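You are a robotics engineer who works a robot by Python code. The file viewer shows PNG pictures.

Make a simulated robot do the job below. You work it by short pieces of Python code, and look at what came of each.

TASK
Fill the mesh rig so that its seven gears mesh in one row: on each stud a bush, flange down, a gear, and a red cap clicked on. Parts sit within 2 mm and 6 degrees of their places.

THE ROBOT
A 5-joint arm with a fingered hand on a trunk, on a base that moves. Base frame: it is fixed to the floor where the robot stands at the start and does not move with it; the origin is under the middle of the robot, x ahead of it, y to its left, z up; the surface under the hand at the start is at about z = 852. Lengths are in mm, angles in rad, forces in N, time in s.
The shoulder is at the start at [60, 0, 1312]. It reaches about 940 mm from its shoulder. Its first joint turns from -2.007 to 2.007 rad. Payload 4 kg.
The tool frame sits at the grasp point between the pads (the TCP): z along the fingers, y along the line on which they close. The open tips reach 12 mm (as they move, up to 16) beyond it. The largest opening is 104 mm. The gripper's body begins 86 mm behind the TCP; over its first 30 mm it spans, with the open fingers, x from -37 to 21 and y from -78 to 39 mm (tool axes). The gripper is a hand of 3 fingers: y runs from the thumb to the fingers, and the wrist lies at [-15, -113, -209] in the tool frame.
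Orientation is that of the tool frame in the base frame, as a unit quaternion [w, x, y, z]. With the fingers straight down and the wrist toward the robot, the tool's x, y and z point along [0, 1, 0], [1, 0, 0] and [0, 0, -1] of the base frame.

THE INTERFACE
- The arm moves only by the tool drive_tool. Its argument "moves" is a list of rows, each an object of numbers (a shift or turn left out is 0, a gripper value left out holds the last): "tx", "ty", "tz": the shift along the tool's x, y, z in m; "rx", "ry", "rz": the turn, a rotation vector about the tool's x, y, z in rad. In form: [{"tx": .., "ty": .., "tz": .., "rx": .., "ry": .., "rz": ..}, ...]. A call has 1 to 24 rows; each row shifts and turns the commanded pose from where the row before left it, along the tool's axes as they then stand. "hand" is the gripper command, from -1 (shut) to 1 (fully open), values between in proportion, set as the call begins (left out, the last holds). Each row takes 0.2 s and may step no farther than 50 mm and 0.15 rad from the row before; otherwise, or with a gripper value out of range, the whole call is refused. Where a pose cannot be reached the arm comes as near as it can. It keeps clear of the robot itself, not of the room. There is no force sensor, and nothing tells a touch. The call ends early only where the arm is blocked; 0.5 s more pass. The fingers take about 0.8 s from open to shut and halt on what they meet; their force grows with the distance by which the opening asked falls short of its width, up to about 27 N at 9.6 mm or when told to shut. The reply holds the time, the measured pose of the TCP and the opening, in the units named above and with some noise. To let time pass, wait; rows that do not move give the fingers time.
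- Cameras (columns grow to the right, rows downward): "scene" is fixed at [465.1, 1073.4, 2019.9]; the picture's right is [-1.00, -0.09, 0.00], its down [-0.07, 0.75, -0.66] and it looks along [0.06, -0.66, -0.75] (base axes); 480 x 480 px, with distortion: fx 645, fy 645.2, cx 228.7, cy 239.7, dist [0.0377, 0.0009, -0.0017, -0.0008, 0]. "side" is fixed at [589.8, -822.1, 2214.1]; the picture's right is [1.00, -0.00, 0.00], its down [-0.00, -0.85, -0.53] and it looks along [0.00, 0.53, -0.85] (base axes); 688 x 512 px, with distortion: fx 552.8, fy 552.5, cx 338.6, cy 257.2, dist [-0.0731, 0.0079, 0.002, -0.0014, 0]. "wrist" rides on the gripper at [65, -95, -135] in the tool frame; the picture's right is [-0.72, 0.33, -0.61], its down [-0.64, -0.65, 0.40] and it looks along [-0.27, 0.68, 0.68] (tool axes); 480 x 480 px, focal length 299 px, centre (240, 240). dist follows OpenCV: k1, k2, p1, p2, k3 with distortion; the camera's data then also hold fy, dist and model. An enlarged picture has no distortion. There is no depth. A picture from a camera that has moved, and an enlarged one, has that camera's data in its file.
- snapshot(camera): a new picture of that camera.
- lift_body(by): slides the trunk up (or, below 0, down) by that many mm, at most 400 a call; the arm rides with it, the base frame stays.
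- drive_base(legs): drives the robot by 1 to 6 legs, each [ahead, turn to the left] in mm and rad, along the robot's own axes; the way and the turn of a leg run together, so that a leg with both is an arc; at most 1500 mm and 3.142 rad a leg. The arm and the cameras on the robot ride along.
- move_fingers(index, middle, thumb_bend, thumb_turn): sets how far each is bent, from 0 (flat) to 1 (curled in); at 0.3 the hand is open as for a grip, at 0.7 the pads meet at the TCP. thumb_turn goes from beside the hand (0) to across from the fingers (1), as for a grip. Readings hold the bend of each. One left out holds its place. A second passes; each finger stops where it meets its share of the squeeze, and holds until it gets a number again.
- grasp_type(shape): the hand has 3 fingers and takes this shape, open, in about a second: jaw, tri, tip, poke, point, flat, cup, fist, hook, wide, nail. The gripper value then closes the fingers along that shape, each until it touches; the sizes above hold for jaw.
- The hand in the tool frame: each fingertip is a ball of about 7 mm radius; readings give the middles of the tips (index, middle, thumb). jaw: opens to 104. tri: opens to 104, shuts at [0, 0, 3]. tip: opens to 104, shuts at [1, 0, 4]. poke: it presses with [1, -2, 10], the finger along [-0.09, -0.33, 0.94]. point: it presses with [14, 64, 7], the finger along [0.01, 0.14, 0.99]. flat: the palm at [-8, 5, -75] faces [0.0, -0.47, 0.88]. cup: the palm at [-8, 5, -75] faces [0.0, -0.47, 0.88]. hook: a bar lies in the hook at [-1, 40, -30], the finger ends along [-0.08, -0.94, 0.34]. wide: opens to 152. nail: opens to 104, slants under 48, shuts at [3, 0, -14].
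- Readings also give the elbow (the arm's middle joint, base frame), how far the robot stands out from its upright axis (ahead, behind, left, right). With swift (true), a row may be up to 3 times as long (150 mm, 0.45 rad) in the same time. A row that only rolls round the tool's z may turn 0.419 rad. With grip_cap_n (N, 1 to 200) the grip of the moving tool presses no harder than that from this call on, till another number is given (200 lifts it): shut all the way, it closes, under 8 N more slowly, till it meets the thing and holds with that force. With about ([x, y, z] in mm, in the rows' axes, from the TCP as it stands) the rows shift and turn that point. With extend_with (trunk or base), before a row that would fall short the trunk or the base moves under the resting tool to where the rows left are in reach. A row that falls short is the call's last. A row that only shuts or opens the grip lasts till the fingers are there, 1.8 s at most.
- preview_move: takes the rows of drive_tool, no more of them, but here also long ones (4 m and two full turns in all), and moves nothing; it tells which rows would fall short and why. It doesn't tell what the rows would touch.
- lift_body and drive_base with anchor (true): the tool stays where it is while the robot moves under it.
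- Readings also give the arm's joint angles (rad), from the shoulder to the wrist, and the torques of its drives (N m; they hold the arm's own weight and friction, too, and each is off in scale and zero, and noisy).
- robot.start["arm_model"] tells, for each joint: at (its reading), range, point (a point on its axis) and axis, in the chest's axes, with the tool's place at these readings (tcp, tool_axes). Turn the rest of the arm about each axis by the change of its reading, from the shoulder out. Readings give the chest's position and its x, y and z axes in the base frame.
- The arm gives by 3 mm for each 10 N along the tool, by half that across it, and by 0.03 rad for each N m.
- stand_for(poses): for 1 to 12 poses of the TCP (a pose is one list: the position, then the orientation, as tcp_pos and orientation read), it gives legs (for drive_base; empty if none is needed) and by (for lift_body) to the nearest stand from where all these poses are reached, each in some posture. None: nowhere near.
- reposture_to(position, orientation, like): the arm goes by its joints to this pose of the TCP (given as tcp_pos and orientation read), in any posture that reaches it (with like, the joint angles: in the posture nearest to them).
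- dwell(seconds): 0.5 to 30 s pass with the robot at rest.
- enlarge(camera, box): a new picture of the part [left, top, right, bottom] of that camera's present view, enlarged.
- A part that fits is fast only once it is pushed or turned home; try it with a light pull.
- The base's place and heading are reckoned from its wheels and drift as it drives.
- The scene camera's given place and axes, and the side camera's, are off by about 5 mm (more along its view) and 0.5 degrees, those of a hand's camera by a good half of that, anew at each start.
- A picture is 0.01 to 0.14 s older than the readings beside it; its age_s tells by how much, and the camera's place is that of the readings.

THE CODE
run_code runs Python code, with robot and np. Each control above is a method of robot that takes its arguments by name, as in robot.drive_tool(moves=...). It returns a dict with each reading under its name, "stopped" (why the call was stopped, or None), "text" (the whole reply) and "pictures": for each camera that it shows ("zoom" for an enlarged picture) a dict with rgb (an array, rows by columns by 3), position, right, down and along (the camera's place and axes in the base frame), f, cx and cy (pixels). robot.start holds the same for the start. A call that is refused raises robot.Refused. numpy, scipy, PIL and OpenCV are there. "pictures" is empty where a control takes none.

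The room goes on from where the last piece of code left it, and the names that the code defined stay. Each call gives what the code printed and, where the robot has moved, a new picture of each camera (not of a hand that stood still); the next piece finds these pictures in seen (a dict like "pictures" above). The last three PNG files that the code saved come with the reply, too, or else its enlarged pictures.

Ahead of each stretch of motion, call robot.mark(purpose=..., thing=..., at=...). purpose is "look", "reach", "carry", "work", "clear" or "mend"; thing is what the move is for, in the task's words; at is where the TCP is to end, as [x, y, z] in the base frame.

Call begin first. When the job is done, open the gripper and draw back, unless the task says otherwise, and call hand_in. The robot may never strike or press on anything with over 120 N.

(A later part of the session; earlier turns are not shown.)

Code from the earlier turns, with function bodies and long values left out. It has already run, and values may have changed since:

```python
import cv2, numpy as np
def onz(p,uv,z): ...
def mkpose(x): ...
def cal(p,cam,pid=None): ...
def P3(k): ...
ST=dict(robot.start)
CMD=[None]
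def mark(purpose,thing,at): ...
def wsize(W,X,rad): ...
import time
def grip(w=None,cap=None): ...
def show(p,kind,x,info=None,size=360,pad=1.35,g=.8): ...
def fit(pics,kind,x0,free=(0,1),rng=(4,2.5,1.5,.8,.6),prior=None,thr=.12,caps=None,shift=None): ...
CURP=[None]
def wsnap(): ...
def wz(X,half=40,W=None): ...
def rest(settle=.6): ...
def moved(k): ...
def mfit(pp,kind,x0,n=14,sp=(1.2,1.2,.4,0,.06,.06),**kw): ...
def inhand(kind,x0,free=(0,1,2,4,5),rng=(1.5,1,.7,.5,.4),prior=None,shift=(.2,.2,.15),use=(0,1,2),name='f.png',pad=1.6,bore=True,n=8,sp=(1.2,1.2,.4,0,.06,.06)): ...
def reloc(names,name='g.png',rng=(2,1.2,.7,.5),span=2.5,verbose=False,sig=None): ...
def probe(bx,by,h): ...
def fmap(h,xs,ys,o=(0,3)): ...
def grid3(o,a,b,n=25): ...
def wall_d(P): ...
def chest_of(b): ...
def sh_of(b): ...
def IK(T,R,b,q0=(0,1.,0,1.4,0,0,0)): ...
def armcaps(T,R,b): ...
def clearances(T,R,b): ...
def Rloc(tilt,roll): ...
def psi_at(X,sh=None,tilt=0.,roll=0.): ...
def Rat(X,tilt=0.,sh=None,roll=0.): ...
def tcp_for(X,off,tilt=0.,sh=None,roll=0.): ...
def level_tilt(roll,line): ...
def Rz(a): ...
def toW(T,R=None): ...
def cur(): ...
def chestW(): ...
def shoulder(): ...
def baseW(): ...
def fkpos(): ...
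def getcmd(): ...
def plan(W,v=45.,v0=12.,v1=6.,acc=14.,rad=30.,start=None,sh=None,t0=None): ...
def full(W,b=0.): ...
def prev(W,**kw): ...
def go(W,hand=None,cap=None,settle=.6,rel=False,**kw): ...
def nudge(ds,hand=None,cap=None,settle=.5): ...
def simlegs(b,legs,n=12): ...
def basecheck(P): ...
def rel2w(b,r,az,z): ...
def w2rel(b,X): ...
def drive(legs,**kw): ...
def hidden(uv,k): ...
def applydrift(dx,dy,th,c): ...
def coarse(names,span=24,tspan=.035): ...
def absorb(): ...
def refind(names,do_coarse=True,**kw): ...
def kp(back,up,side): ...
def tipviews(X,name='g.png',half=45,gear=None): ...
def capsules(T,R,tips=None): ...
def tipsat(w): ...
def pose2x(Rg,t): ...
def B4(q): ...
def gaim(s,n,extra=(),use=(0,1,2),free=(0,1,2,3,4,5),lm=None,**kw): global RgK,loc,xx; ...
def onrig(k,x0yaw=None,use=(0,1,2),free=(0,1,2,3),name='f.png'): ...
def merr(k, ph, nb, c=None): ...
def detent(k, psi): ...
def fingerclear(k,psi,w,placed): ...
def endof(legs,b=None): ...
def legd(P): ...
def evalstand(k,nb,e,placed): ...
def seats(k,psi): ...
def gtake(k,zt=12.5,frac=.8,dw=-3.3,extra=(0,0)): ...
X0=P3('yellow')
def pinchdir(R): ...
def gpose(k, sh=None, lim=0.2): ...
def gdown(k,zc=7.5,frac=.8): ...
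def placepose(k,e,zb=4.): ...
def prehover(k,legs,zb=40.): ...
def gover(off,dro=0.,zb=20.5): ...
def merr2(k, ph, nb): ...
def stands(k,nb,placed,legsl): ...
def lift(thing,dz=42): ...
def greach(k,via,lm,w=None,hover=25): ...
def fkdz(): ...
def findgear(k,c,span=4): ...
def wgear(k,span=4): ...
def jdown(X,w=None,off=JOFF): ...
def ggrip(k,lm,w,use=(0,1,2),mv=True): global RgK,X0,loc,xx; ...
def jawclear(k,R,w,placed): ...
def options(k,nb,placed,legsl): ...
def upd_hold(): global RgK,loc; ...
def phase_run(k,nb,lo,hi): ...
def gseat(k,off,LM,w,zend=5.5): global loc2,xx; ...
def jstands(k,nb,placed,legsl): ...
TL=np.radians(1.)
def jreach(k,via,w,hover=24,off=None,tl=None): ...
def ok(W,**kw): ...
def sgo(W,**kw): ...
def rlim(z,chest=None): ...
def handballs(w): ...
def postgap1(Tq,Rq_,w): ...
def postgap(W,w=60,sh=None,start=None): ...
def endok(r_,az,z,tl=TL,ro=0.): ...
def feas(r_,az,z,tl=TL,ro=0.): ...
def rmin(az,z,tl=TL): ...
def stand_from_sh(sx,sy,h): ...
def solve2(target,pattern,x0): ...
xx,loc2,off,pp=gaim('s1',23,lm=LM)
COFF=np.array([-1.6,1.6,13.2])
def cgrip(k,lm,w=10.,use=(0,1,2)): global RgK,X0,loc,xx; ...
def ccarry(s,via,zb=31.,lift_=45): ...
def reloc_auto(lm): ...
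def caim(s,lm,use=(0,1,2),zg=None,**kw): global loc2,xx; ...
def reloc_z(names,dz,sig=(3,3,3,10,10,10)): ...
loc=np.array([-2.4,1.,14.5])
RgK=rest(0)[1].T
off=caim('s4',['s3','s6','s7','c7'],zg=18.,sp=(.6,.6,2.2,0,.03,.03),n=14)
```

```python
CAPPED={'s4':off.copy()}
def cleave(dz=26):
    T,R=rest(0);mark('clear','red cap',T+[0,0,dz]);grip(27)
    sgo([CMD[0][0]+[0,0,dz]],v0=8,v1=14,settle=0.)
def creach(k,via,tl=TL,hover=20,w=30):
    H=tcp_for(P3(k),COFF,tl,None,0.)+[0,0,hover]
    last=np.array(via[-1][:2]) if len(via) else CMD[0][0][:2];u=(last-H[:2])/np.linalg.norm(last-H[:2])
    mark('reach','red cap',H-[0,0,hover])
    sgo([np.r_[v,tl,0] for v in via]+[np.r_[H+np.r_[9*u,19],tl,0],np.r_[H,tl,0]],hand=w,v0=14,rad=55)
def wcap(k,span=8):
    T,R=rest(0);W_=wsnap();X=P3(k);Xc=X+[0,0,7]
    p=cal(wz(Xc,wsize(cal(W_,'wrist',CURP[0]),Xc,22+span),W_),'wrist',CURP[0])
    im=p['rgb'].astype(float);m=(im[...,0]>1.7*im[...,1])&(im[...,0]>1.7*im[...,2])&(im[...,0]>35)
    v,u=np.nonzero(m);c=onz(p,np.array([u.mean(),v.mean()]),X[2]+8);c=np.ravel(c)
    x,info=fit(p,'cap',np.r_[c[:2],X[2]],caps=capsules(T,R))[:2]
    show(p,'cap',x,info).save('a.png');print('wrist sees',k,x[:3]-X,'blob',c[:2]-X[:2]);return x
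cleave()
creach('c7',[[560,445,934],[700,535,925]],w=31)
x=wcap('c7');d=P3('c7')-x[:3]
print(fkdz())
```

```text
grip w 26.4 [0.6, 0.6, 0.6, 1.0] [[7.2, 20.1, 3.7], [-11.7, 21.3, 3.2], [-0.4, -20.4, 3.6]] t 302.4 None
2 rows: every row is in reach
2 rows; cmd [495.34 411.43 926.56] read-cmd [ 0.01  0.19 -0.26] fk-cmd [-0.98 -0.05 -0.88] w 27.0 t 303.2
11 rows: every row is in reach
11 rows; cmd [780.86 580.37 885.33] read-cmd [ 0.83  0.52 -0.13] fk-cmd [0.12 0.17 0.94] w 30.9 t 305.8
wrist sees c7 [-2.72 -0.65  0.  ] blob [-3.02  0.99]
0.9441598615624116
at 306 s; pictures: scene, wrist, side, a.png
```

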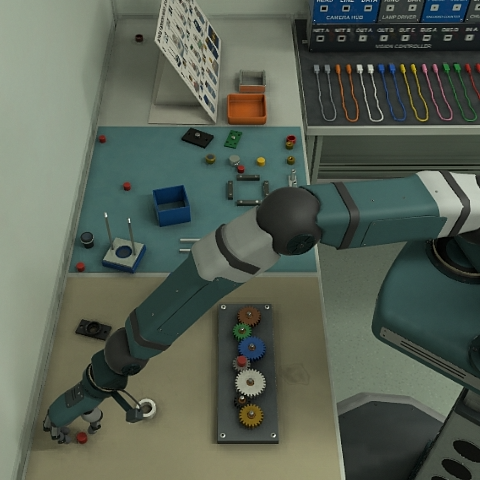

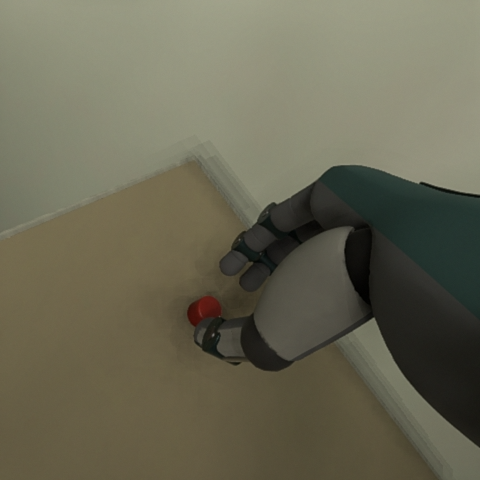

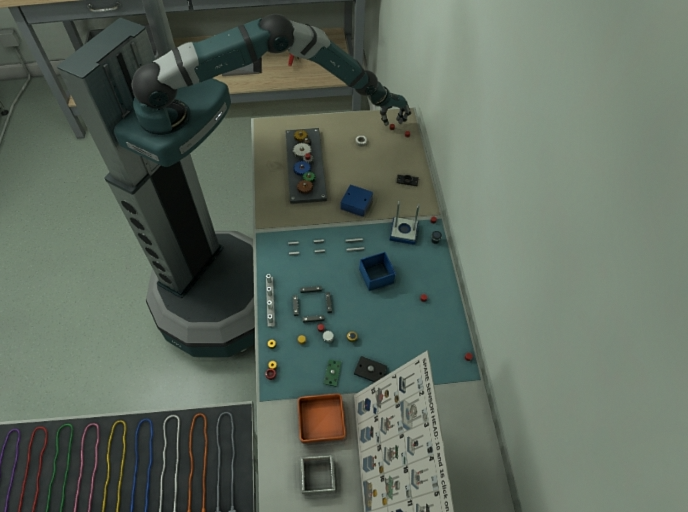

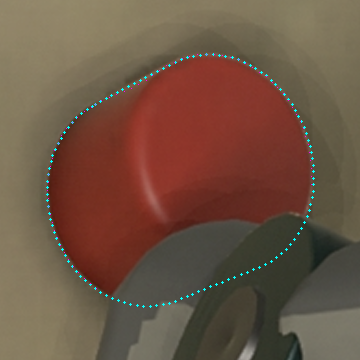

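```python
def cpick(k,x,use=(0,1,2),w=10.):
    global xx,loc,X0,RgK
    G=jdown(x[:3],off=np.array([-1.4,1.6,13.4]))
    x=wcap(k,4);T,R=rest(0);e=R.T@(x[:3]-T);print('cap in tool',e,'fk dz',fkdz())
    if not(-2.7<e[0]<.2 and -.4<e[1]<3.2):
        d=R@np.array([e[0]+1.4,e[1]-1.6,0])*.8;d[2]=0;nudge([.6*d,.4*d])
        x=wcap(k,4);T,R=rest(0);e=R.T@(x[:3]-T);print('cap in tool',e)
    d=P3(k)-x[:3];applydrift(d[0],d[1],0.,T)
    X0=P3(k);moved(k)
    grip(w);time.sleep(.3)
    xx,loc,ax,pp=inhand('cap',np.r_[X0,0,0,0],use=use,shift=(.3,.3,.8))
    T,R=rest(0);RgK=R.T@mkpose(xx)[0];print('moved by',xx[:3]-X0,'tilt',np.degrees(xx[4:]))
cpick('c7',x)
```

```text
move [ -2.66  -0.83 -19.8 ]
5 rows; cmd [778.2  579.53 865.53] fk-cmd [ 0.75 -1.43  0.66] w 30.9 torq [-0.61, -22.9, -6.46, -0.76] t 307.2
wrist sees c7 [-2.77  0.21  0.  ] blob [-3.71  0.42]
cap in tool [-0.58  1.86 13.4 ] fk dz 0.6600269109288774
grip w 14.1 [0.66, 0.67, 0.65, 1.0] [[6.4, 12.9, 3.9], [-11.3, 11.5, 3.2], [0.4, -11.9, 2.1]] t 308.5 None
world [783.43 578.27 852.95] ang [ 0.   -2.05  0.6 ] loc [-1.85  1.71 12.6 ] axis(tool) [1.7  2.29] [82, 43, 89] 0.046 [ 0.2   0.03  0.2  -0.01  0.03 -0.21] scores [157, 157, 157, 157]
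moved by [ 0.3  -1.25  0.8 ] tilt [-2.05  0.6 ]
at 309 s; pictures: scene, wrist, side, a.png, f.png
```

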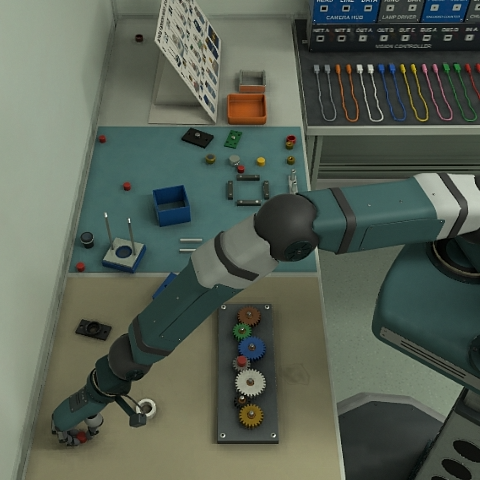

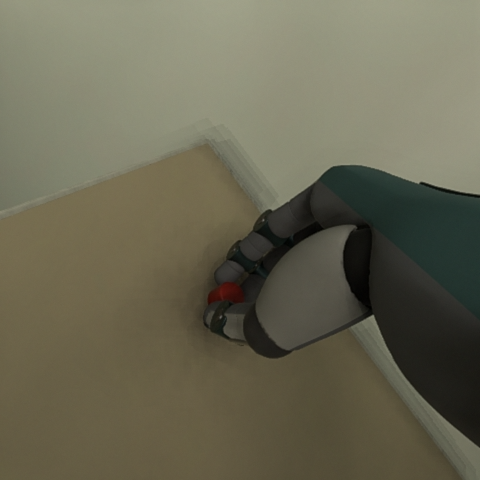

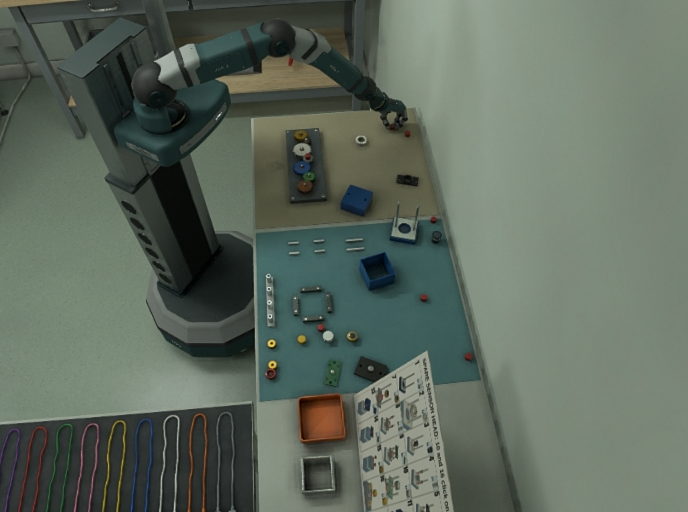

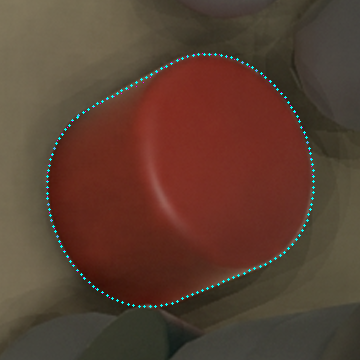

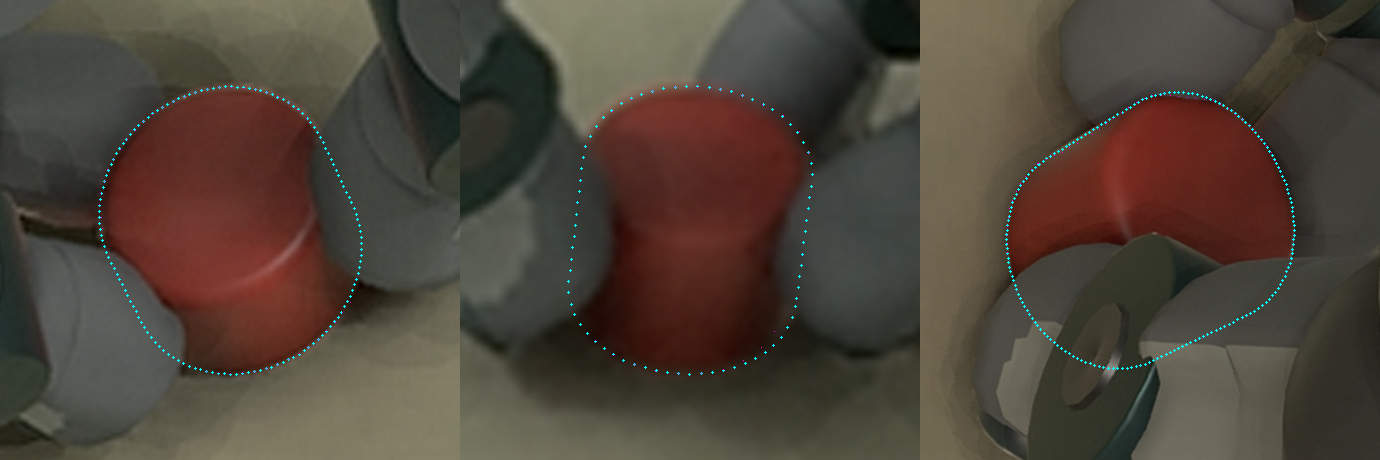

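```python
ccarry('s7',[[700,565,925],[540,532,928]],zb=31.5)
LM=['s2','s3','s6','c6']
refind(LM)
off=caim('s7',LM);upd_hold()
```

```text
11 rows: every row is in reach
11 rows; cmd [467.87 517.4  912.83] read-cmd [ 1.36 -2.11  2.07] fk-cmd [ 0.39 -0.57  2.28] w 11.8 t 311.3
coarse [-0.  0.  0.  0.] 0

true-cmd [0. 0. 0.] [0. 0. 0.] fk-cmd [ 0.39 -0.57  2.28]

true-cmd [0. 0. 0.] [0. 0. 0.] fk-cmd [ 0.39 -0.57  0.3 ]
check [ 0.    0.   -1.98]
world [468.49 516.92 901.36] ang [0.   0.34 2.46] loc [-0.71  0.12 11.48] axis(tool) [-1.46  3.  ] [83, 49, 91] 0.085 [-0.04 -0.27  0.11 -0.05 -0.16 -0.04] scores [114, 114, 114, 114]
OFF [-1.95  0.24 32.59] tilt [0.34 2.46] pred [ 0.  -0.  31.5] true-cmd [0. 0. 0.] fk dz 2.28 torq -15.08 -0.37 -0.77
at 311 s; pictures: scene, wrist, side, f.png
```

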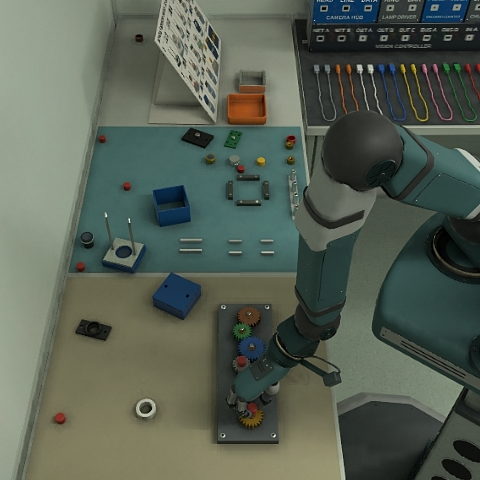

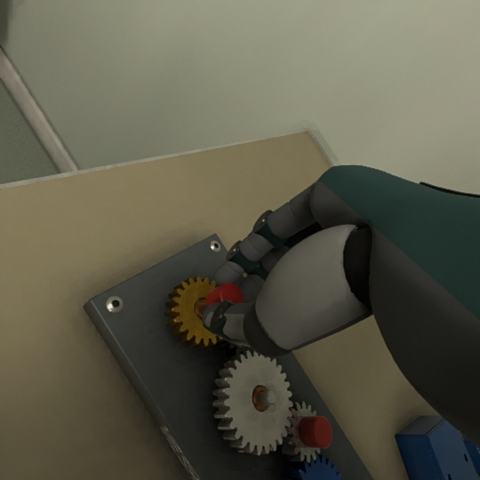

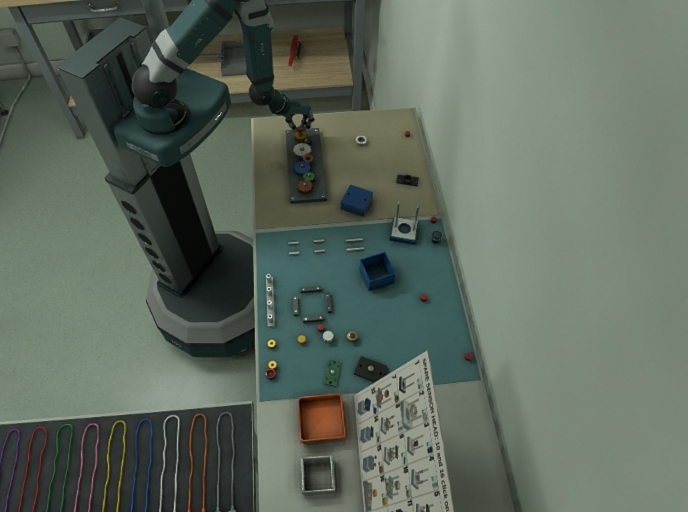

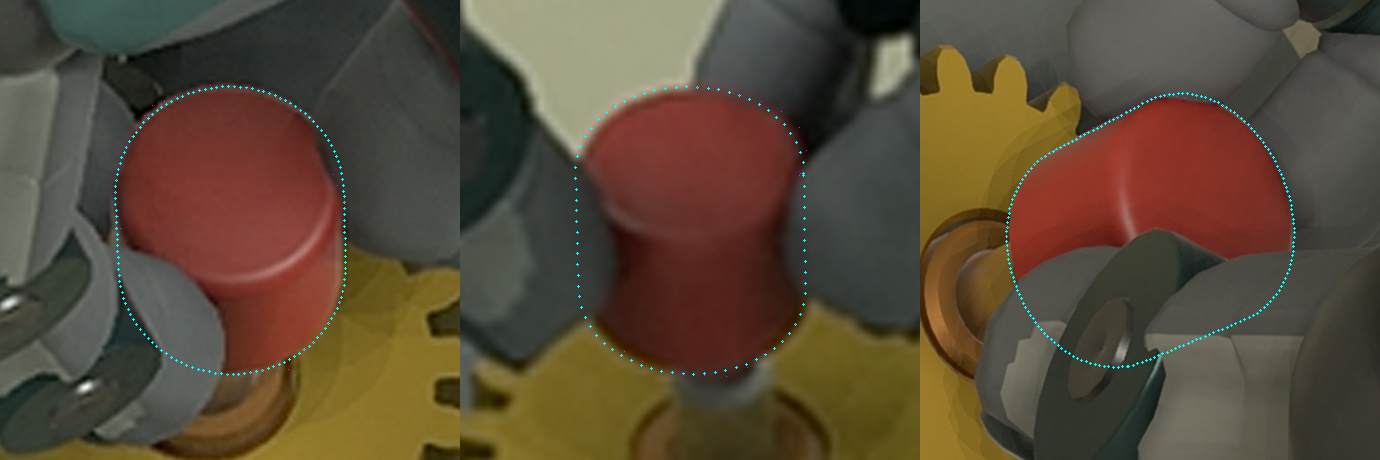

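```python
LAST=[None]
def cmeas(s,zg=None,use=(0,1,2),sp=(1.,1.,1.5,0,.03,.03),n=14,name='f.png'):
    # cap pose from the fixed cameras; the hand camera may shift freely and so only helps with the tilt
    global xx
    CURP[0]=None;T,R=rest(0)
    x0=np.r_[T+R@loc,0,0,0] if LAST[0] is None else np.r_[LAST[0][0][:3]+(T-LAST[0][1]),0,0,0]
    if zg is not None: x0[:3]=P3(s)+[0,0,zg]
    x1,_,_,_=inhand('cap',x0,use=tuple(u for u in use if u<2),sp=sp,n=n,prior=None,name=name)
    xx=x1;LAST[0]=(xx.copy(),T.copy());off=xx[:3]-P3(s);q=ST['joint torques']
    print('OFF',off,'tilt',np.degrees(xx[4:]),'fk-cmd',fkpos()-CMD[0][0],'torq',q[0],q[1],q[3],q[5],'w',ST['width'])
    return off
LAST[0]=(xx.copy(),rest(0)[0])
off=cmeas('s7')
```

```text
world [468.92 517.22 901.54] ang [0.   4.17 2.43] loc [-0.66  0.64 11.31] axis(tool) [-4.82  1.16] [80, 48] 0.098 [ 0.16 -0.    0.16 -0.01] scores [63, 63, 63, 63]
OFF [-1.52  0.53 32.78] tilt [4.17 2.43] fk-cmd [ 0.39 -0.57  2.28] torq 0.0 -15.08 -0.37 -0.77 w 11.8
at 311 s; pictures: f.png
```

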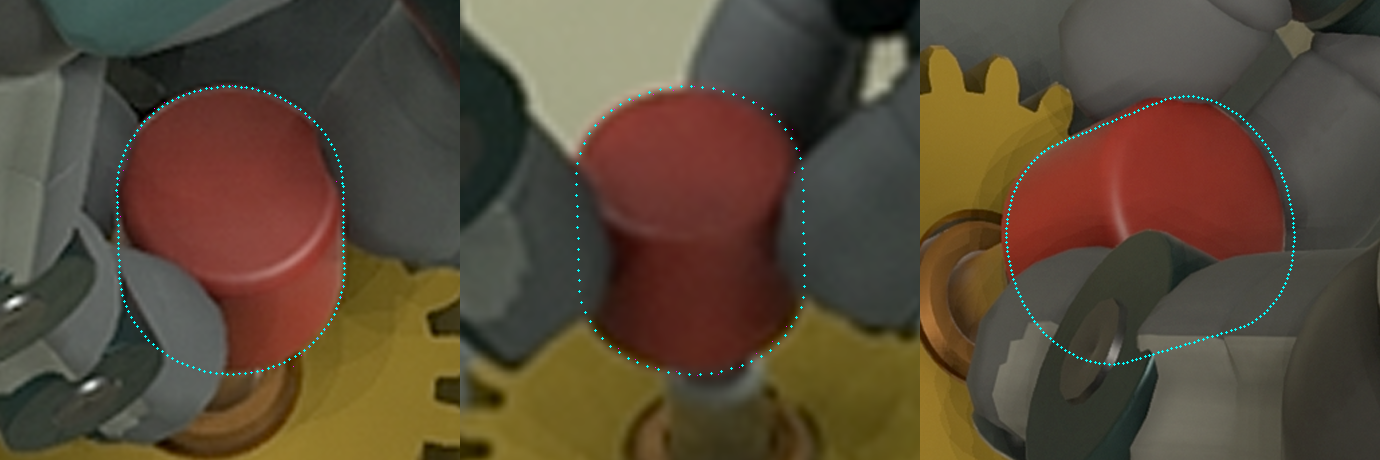

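```python
def cmeas(s,zg=None,use=(0,1,2),sp=(.8,.8,1.5,0,.03,.03),n=14,name='f.png'):
    global xx
    CURP[0]=None;T,R=rest(0)
    x0=np.r_[T+R@loc,0,0,0] if LAST[0] is None else np.r_[LAST[0][0][:3]+(T-LAST[0][1]),0,0,0]
    if zg is not None: x0[:3]=P3(s)+[0,0,zg]
    # pre-align the hand camera: shift the pose estimate so that the cap's last in-hand place falls on the guess
    x1,_,_,_=inhand('cap',x0,use=use,sp=sp,n=n,name=name,shift=(.15,.15,3.))
    xx=x1;LAST[0]=(xx.copy(),T.copy());off=xx[:3]-P3(s);q=ST['joint torques']
    print('OFF',off,'tilt',np.degrees(xx[4:]),'fk-cmd',fkpos()-CMD[0][0],'torq',q[0],q[1],q[3],q[5],'w',ST['width'])
    return off
off=cmeas('s7')
def center(off,zt=21.):
    # aim by the measured offset, less the part of it that is only the arm's settling error
    e=fkpos()-CMD[0][0];l=-(off[:2]-[.25,0]-.4*np.clip(e[:2]-[0,-.6],-2,2));z=off[2]-.6*np.clip(e[2]-.6,-2,2)
    a=max(z-27.5,.6);b_=z-a-zt
    nudge([np.r_[.65*l,-.45*a],np.r_[.35*l,-.55*a],[0,0,-.2*b_],[0,0,-.25*b_],[0,0,-.3*b_],[0,0,-.25*b_]])
center(off)
off=cmeas('s7')
```

```text
world [468.61 516.76 901.56] ang [0.   0.33 3.07] loc [-0.91  0.15 11.27] axis(tool) [-1.75  3.54] [89, 48, 88] 0.089 [ 0.08 -0.    0.08 -0.   -0.53 -0.08] scores [116, 116, 116, 116]
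OFF [-1.84  0.07 32.8 ] tilt [0.33 3.07] fk-cmd [ 0.39 -0.57  2.28] torq 0.0 -15.08 -0.37 -0.77 w 11.8
6 rows; cmd [470.12 517.34 902.04] fk-cmd [-1.22 -0.15  0.63] w 11.9 torq [-0.46, -15.53, 0.36, -0.8] t 313.0
world [469.58 516.76 889.07] ang [ 0.   -1.44  1.18] loc [-0.26 -0.97 12.95] axis(tool) [0.71 2.72] [77, 49, 100] 0.056 [ 0.04  0.    0.04  0.    1.46 -0.37] scores [127, 127, 127, 127]
OFF [-0.86  0.07 20.31] tilt [-1.44  1.18] fk-cmd [-1.22 -0.15  0.63] torq -0.46 -15.53 0.36 -0.8 w 11.9
at 313 s; pictures: scene, wrist, side, f.png
```

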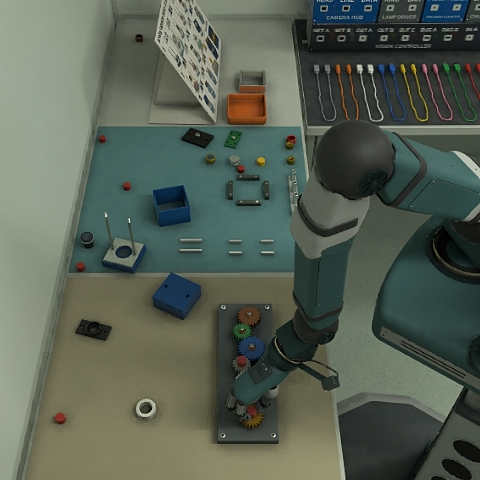

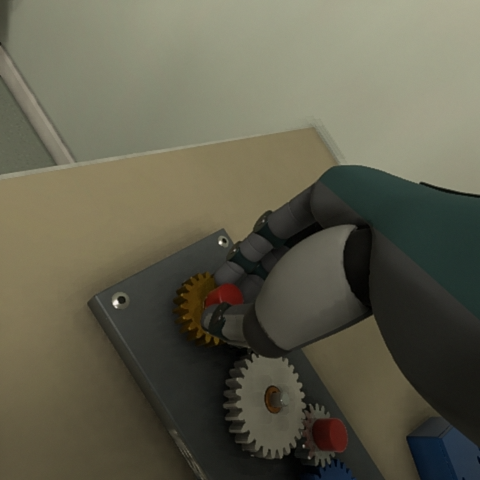

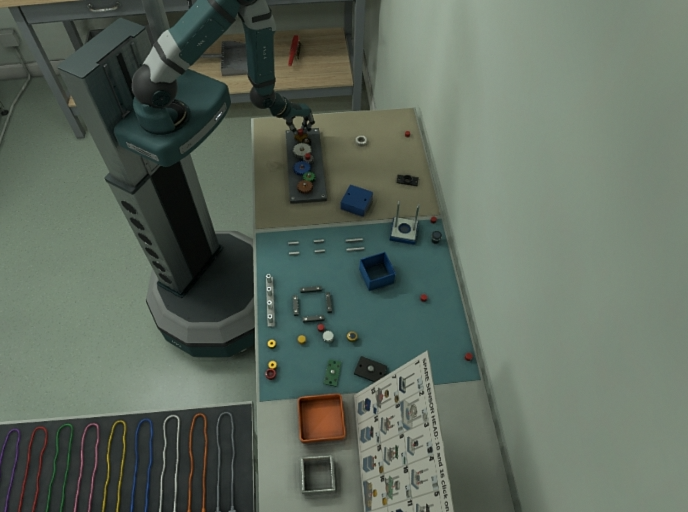

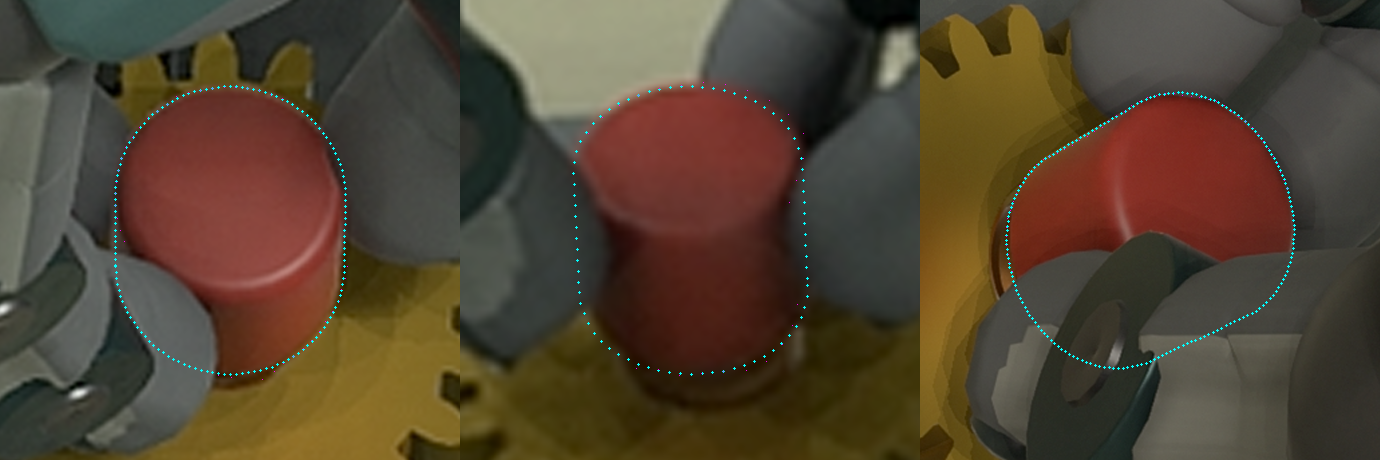

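```python
def cpress(s,off,extra=0.):
    l=-.6*(off[:2]-[.25,0]);D=off[2]-.5*np.clip(fkdz()-.8,-2,2)-10.4+extra
    mark('work','red cap',CMD[0][0]-[0,0,off[2]-16.1])
    nudge([np.r_[l,-.1*D],[0,0,-.22*D],[0,0,-.24*D],[0,0,-.24*D],[0,0,-.2*D]],hand=3.)
    o=cmeas(s,zg=16.5,sp=(.5,.5,1.,0,.03,.03),name='a.png');print(ST['fingertips']);return o
def cpull(s):
    D=np.clip(fkdz()-.8,1,8)+4.
    mark('work','red cap',CMD[0][0]+[0,0,D])
    nudge([[0,0,.25*D],[0,0,.28*D],[0,0,.25*D],[0,0,.22*D]],hand=10.)
    return cmeas(s,zg=17.5,sp=(.5,.5,2.,0,.03,.03))
o=cpress('s7',off)
if o[2]<16.8: o=cpull('s7')
```

```text
5 rows; cmd [470.78 517.3  892.04] fk-cmd [-1.26 -1.38  4.02] w 10.4 torq [0.51, -11.41, 0.41, 0.1] t 314.5
world [470.16 516.78 885.04] ang [ 0.   -0.44  0.79] loc [-0.16 -0.92  6.99] axis(tool) [0.02 1.9 ] [76, 46, 84] 0.051 [ 0.06 -0.    0.05 -0.01 -0.18  1.06] scores [121, 121, 121, 121]
OFF [-0.29  0.1  16.28] tilt [-0.44  0.79] fk-cmd [-1.26 -1.38  4.02] torq 0.51 -11.41 0.41 0.1 w 10.4
[[5.2, 12.2, 3.7], [-10.6, 11.2, 3.1], [1.1, -12.3, 1.7]]
4 rows; cmd [470.78 517.3  899.26] fk-cmd [ 0.34 -1.08 -1.83] w 12.7 torq [-0.09, -16.0, -1.09, -1.29] t 315.8
world [470.12 516.8  885.14] ang [ 0.   -0.21  1.38] loc [-0.12 -1.07 14.1 ] axis(tool) [-0.47  2.31] [78, 49, 83] 0.039 [ 0.09  0.01  0.09  0.    2.65 -1.32] scores [129, 129, 129, 129]
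OFF [-0.32  0.11 16.38] tilt [-0.21  1.38] fk-cmd [ 0.34 -1.08 -1.83] torq -0.09 -16.0 -1.09 -1.29 w 12.7
at 316 s; pictures: scene, wrist, side, a.png, f.png
```

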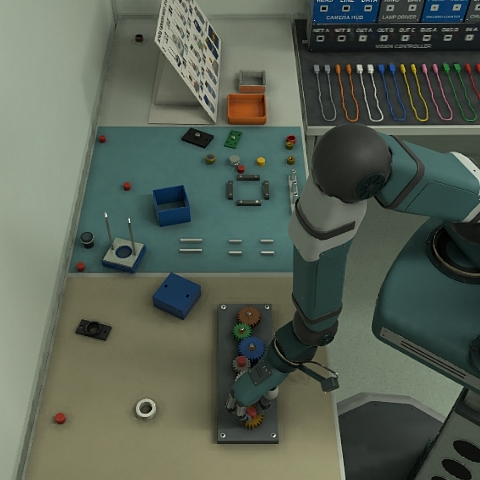

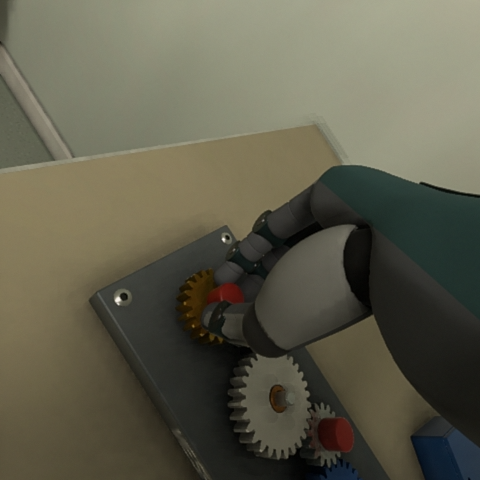

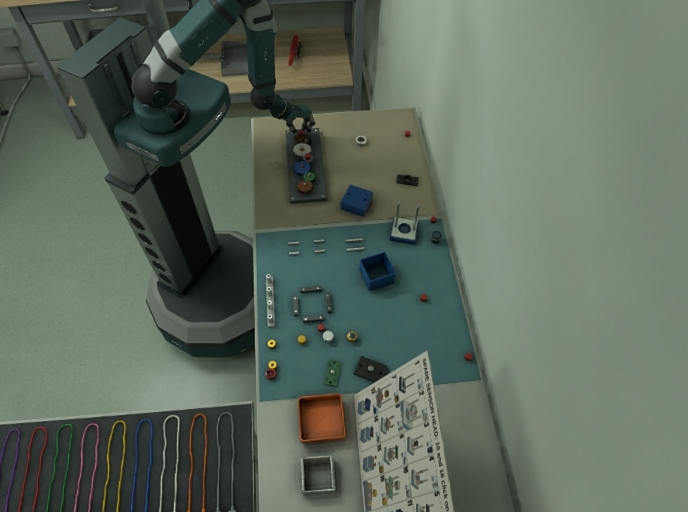

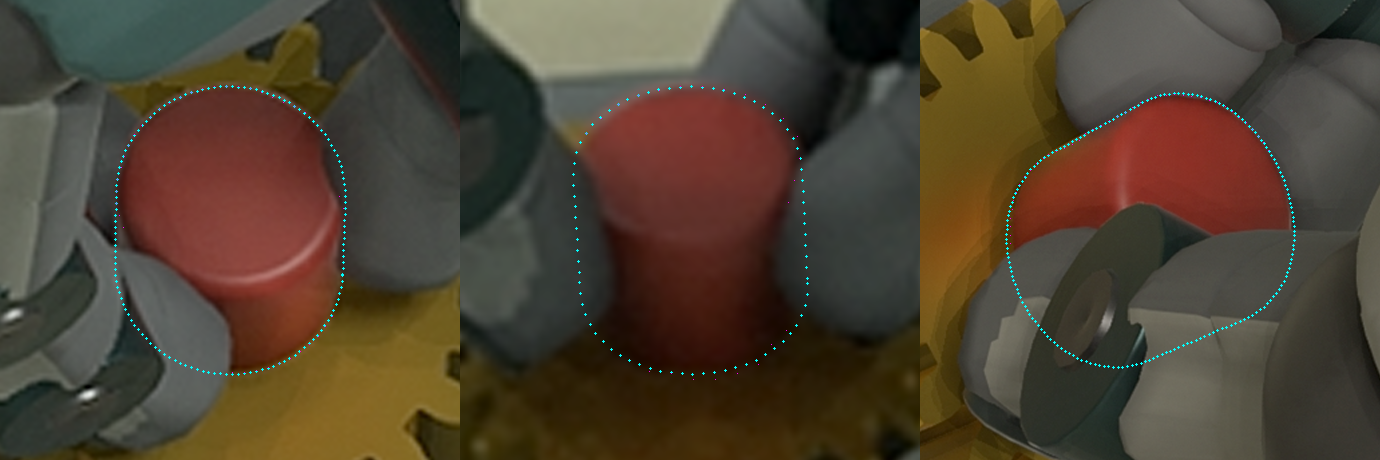

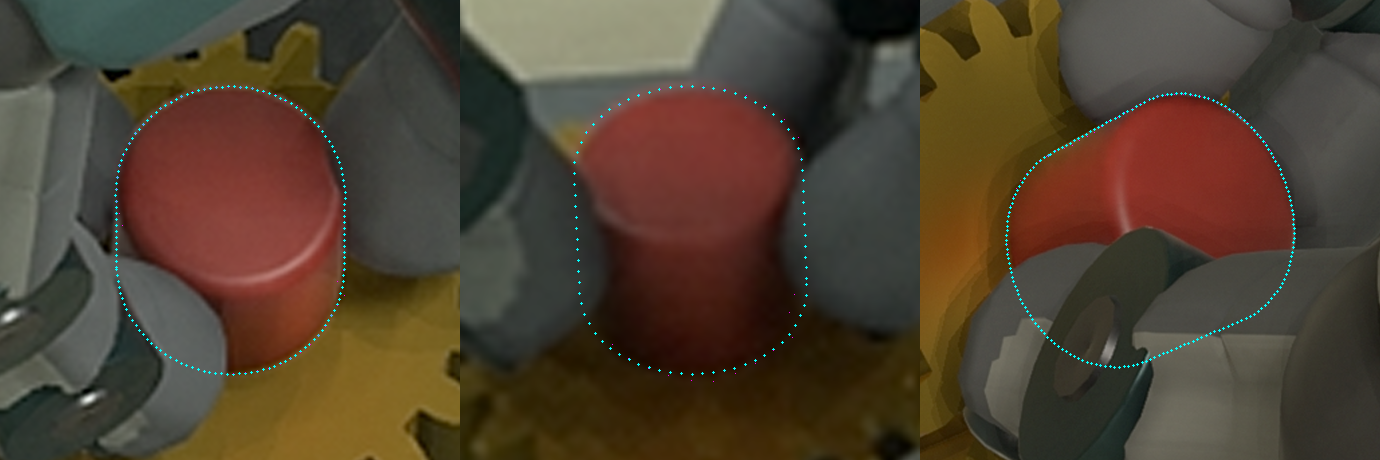

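```python
CAPPED['s7']=o.copy()
cleave()
creach('c6',[[540,525,932],[750,540,922]],w=31)
x=wcap('c6')
cpick('c6',x)
```

```text
grip w 26.9 [0.59, 0.6, 0.59, 1.0] [[6.9, 21.0, 4.5], [-10.7, 19.6, 3.7], [0.4, -21.6, 2.7]] t 316.9 None
2 rows: every row is in reach
2 rows; cmd [470.78 517.3  925.26] read-cmd [ 0.18 -0.54 -0.16] fk-cmd [-0.07 -0.46 -0.11] w 27.5 t 317.7
11 rows: every row is in reach
11 rows; cmd [831.63 546.26 885.33] read-cmd [ 1.44 -1.59  1.07] fk-cmd [ 1.65 -1.26  0.41] w 31.4 t 320.5
wrist sees c6 [-0.29 -0.21  0.  ] blob [-0.56  0.78]
move [ -0.24  -0.4  -19.8 ]
5 rows; cmd [831.39 545.86 865.53] fk-cmd [ 2.01 -0.07  1.15] w 31.4 torq [-0.04, -23.6, -6.11, -0.92] t 321.9
wrist sees c6 [ 0.23 -0.87  0.  ] blob [-0.55 -0.47]
cap in tool [-2.18  1.91 13.41] fk dz 1.154908576624166
grip w 12.6 [0.7, 0.65, 0.65, 1.0] [[6.1, 9.2, 3.3], [-11.3, 13.2, 3.3], [-0.3, -12.5, 2.2]] t 323.2 None
world [834.37 544.24 852.6 ] ang [ 0.   -2.58  2.3 ] loc [-3.31  2.11 12.96] axis(tool) [1.79 3.95] [74, 45, 40] 0.037 [ 0.07 -0.04  0.04 -0.02 -0.23 -0.29] scores [116, 116, 116, 116]
moved by [ 0.52 -1.02  0.45] tilt [-2.58  2.3 ]
at 323 s; pictures: scene, wrist, side, a.png, f.png
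```

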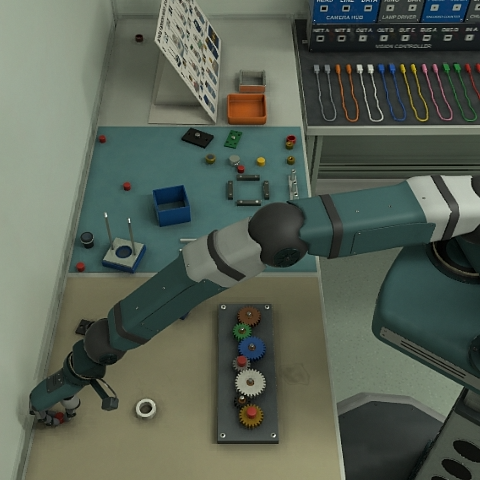

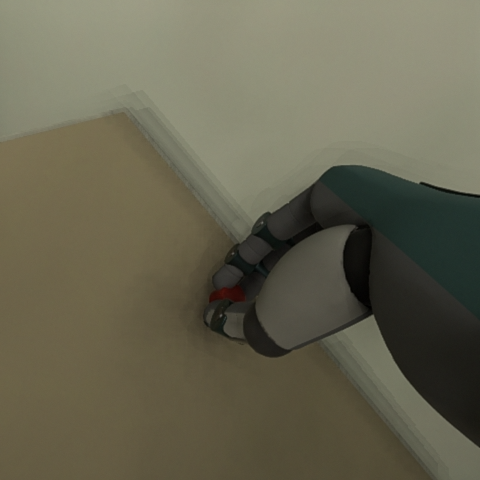

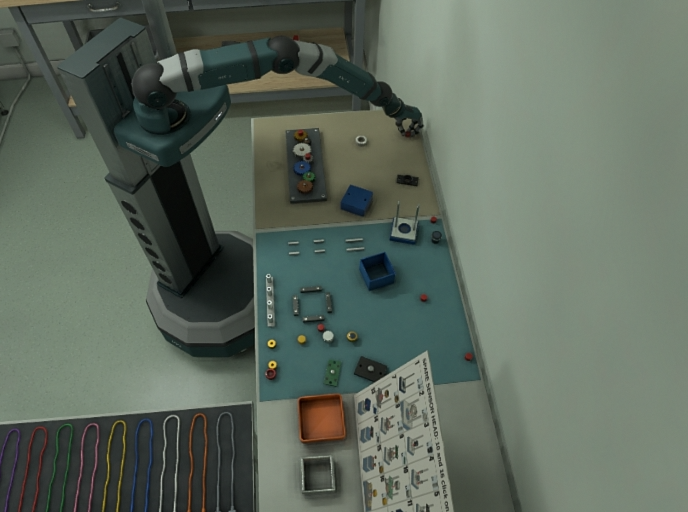

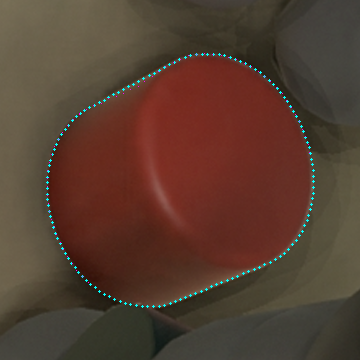

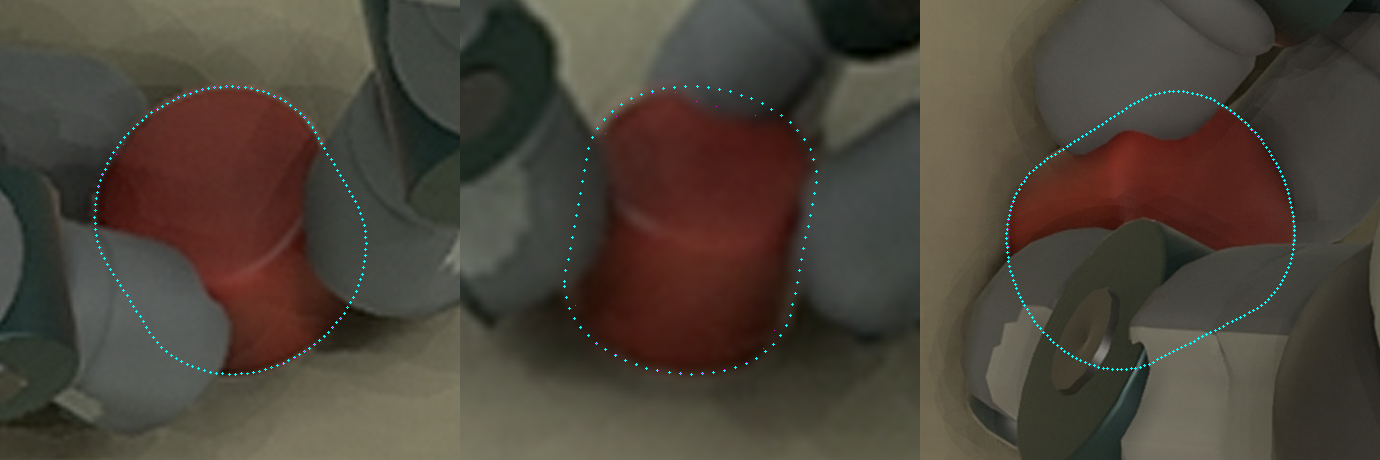

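```python
ccarry('s6',[[750,535,925],[560,500,928]],zb=31.5)
LAST[0]=None
off=cmeas('s6',sp=(1.8,1.8,1.5,0,.03,.03),n=20,name='a.png')
if np.hypot(*off[:2])<5 and np.hypot(*xx[4:])<np.radians(6):
    center(off)
    off=cmeas('s6')
```

```text
12 rows: every row is in reach
12 rows; cmd [487.33 490.18 913.18] read-cmd [-0.69 -2.12  1.32] fk-cmd [-1.39 -1.39  0.96] w 12.4 t 326.0
world [486.47 487.4  900.35] ang [0.   2.19 1.01] loc [-2.2  -2.13 12.8 ] axis(tool) [-2.41  1.05] [61, 60, 64] 0.084 [ 0.01  0.    0.01  0.    1.62 -1.98] scores [102, 102, 102, 102]
OFF [-4.33 -0.69 31.59] tilt [2.19 1.01] fk-cmd [-1.39 -1.39  0.96] torq -1.11 -15.07 0.27 -0.72 w 12.4
6 rows; cmd [491.35 490.55 902.81] fk-cmd [ 0.45 -1.56  1.17] w 12.8 torq [-0.71, -15.3, -0.41, -1.07] t 327.7
world [490.83 488.57 890.23] ang [0.   6.53 2.66] loc [-1.61 -1.49 12.55] axis(tool) [-7.03  0.83] [66, 61, 46] 0.08 [ 0.   -0.   -0.    0.    0.52 -1.68] scores [83, 83, 82, 82]
OFF [ 0.03  0.49 21.47] tilt [6.53 2.66] fk-cmd [ 0.45 -1.56  1.17] torq -0.71 -15.3 -0.41 -1.07 w 12.8
at 328 s; pictures: scene, wrist, side, a.png, f.png
```

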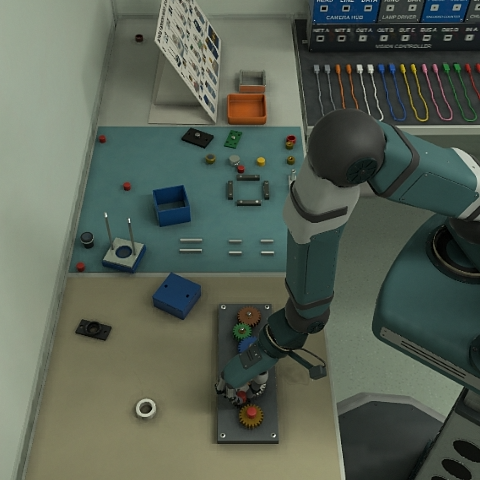

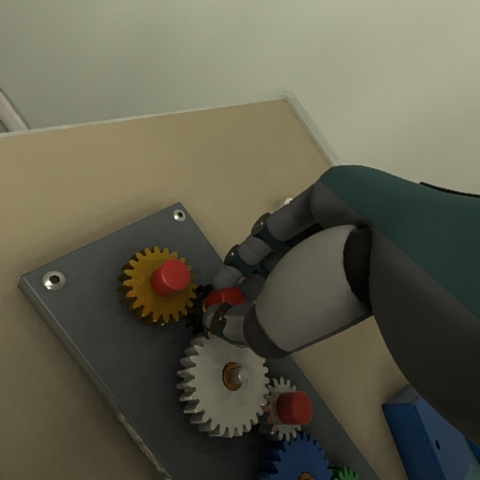

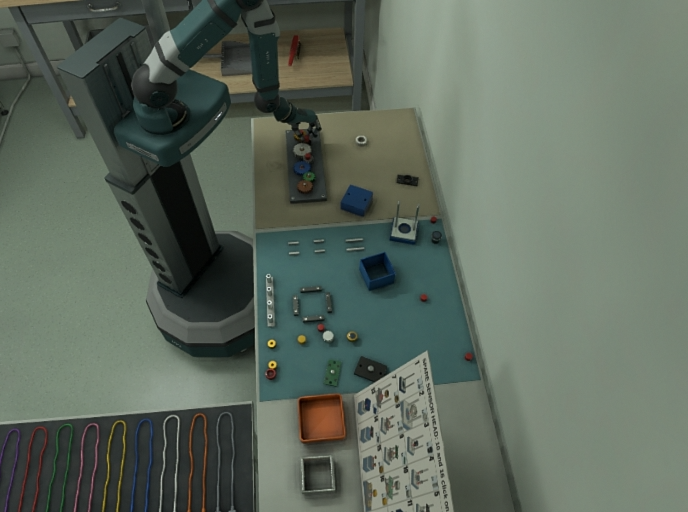

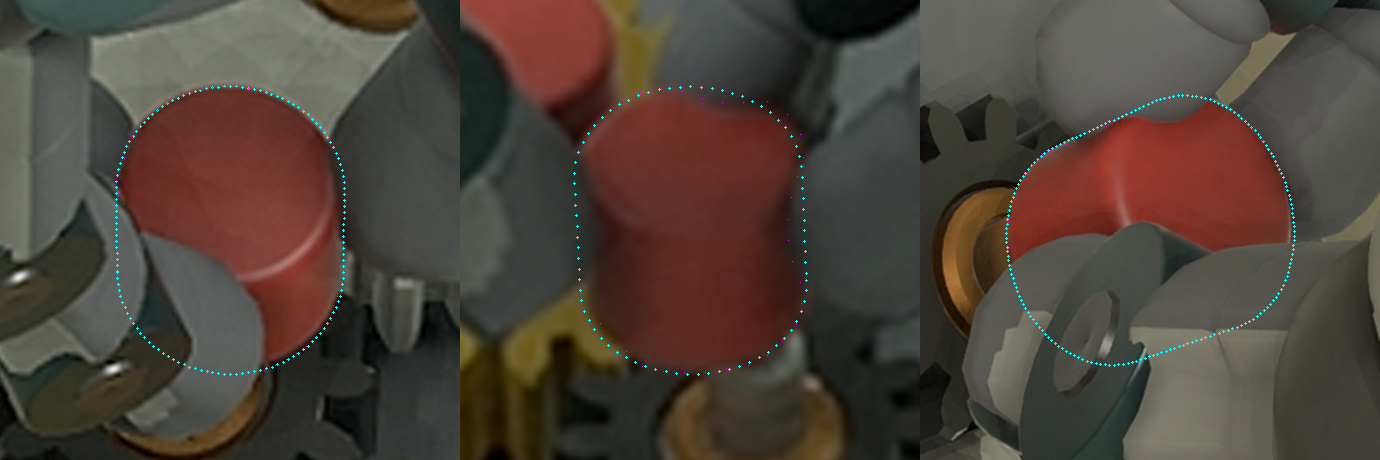

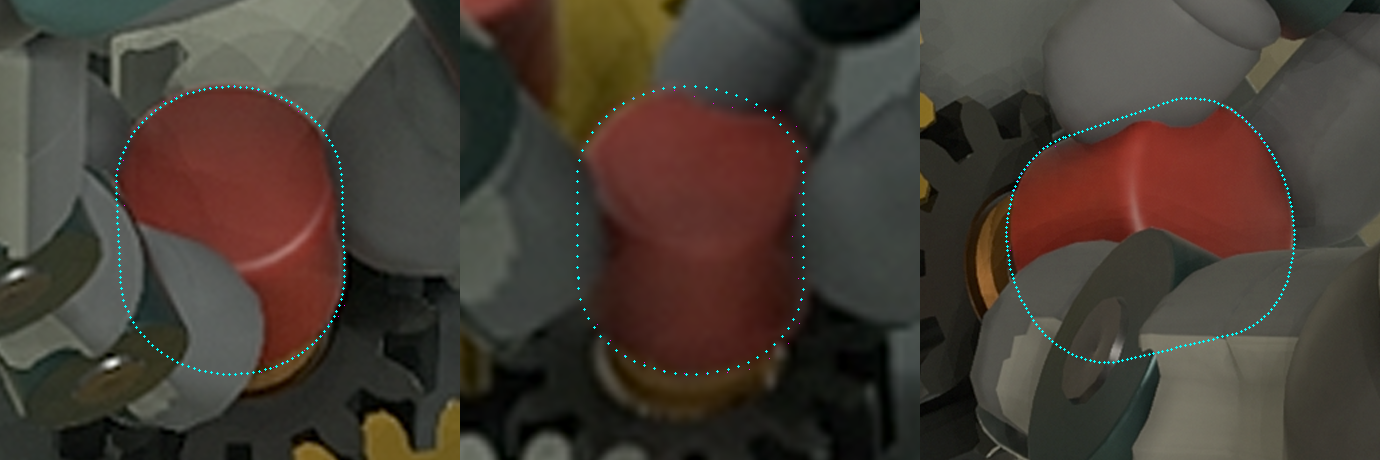

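```python
o=cpress('s6',np.r_[.6,-1.6,off[2]])
if o[2]<16.8: o=cpull('s6')
```

```text
5 rows; cmd [491.14 491.51 891.92] fk-cmd [0.46 0.73 5.12] w 10.4 torq [2.85, -12.72, -0.01, -0.29] t 329.2
world [492.05 488.65 885.15] ang [ 0.    1.99 -4.15] loc [-2.98 -0.43  6.76] axis(tool) [-0.16 -3.6 ] [54, 43, 8] 0.105 [ 0.01  0.    0.01 -0.    0.51  1.12] scores [52, 52, 52, 52]
OFF [ 1.25  0.57 16.39] tilt [ 1.99 -4.15] fk-cmd [0.46 0.73 5.12] torq 2.85 -12.72 -0.01 -0.29 w 10.4
[[3.3, 6.9, 2.2], [-11.3, 11.6, 2.9], [3.0, -10.8, 1.9]]
4 rows; cmd [491.14 491.51 900.25] fk-cmd [ 0.9   1.29 -0.14] w 11.0 torq [0.87, -15.73, -0.37, -1.1] t 330.5
world [491.31 488.48 886.99] ang [0.   6.54 0.18] loc [-2.85 -1.29 13.24] axis(tool) [-6.05 -1.44] [64, 51, 26] 0.112 [ 0.05  0.    0.05  0.    1.39 -0.18] scores [63, 62, 62, 62]
OFF [ 0.51  0.39 18.23] tilt [6.54 0.18] fk-cmd [ 0.9   1.29 -0.14] torq 0.87 -15.73 -0.37 -1.1 w 11.0
at 331 s; pictures: scene, wrist, side, a.png, f.png
```

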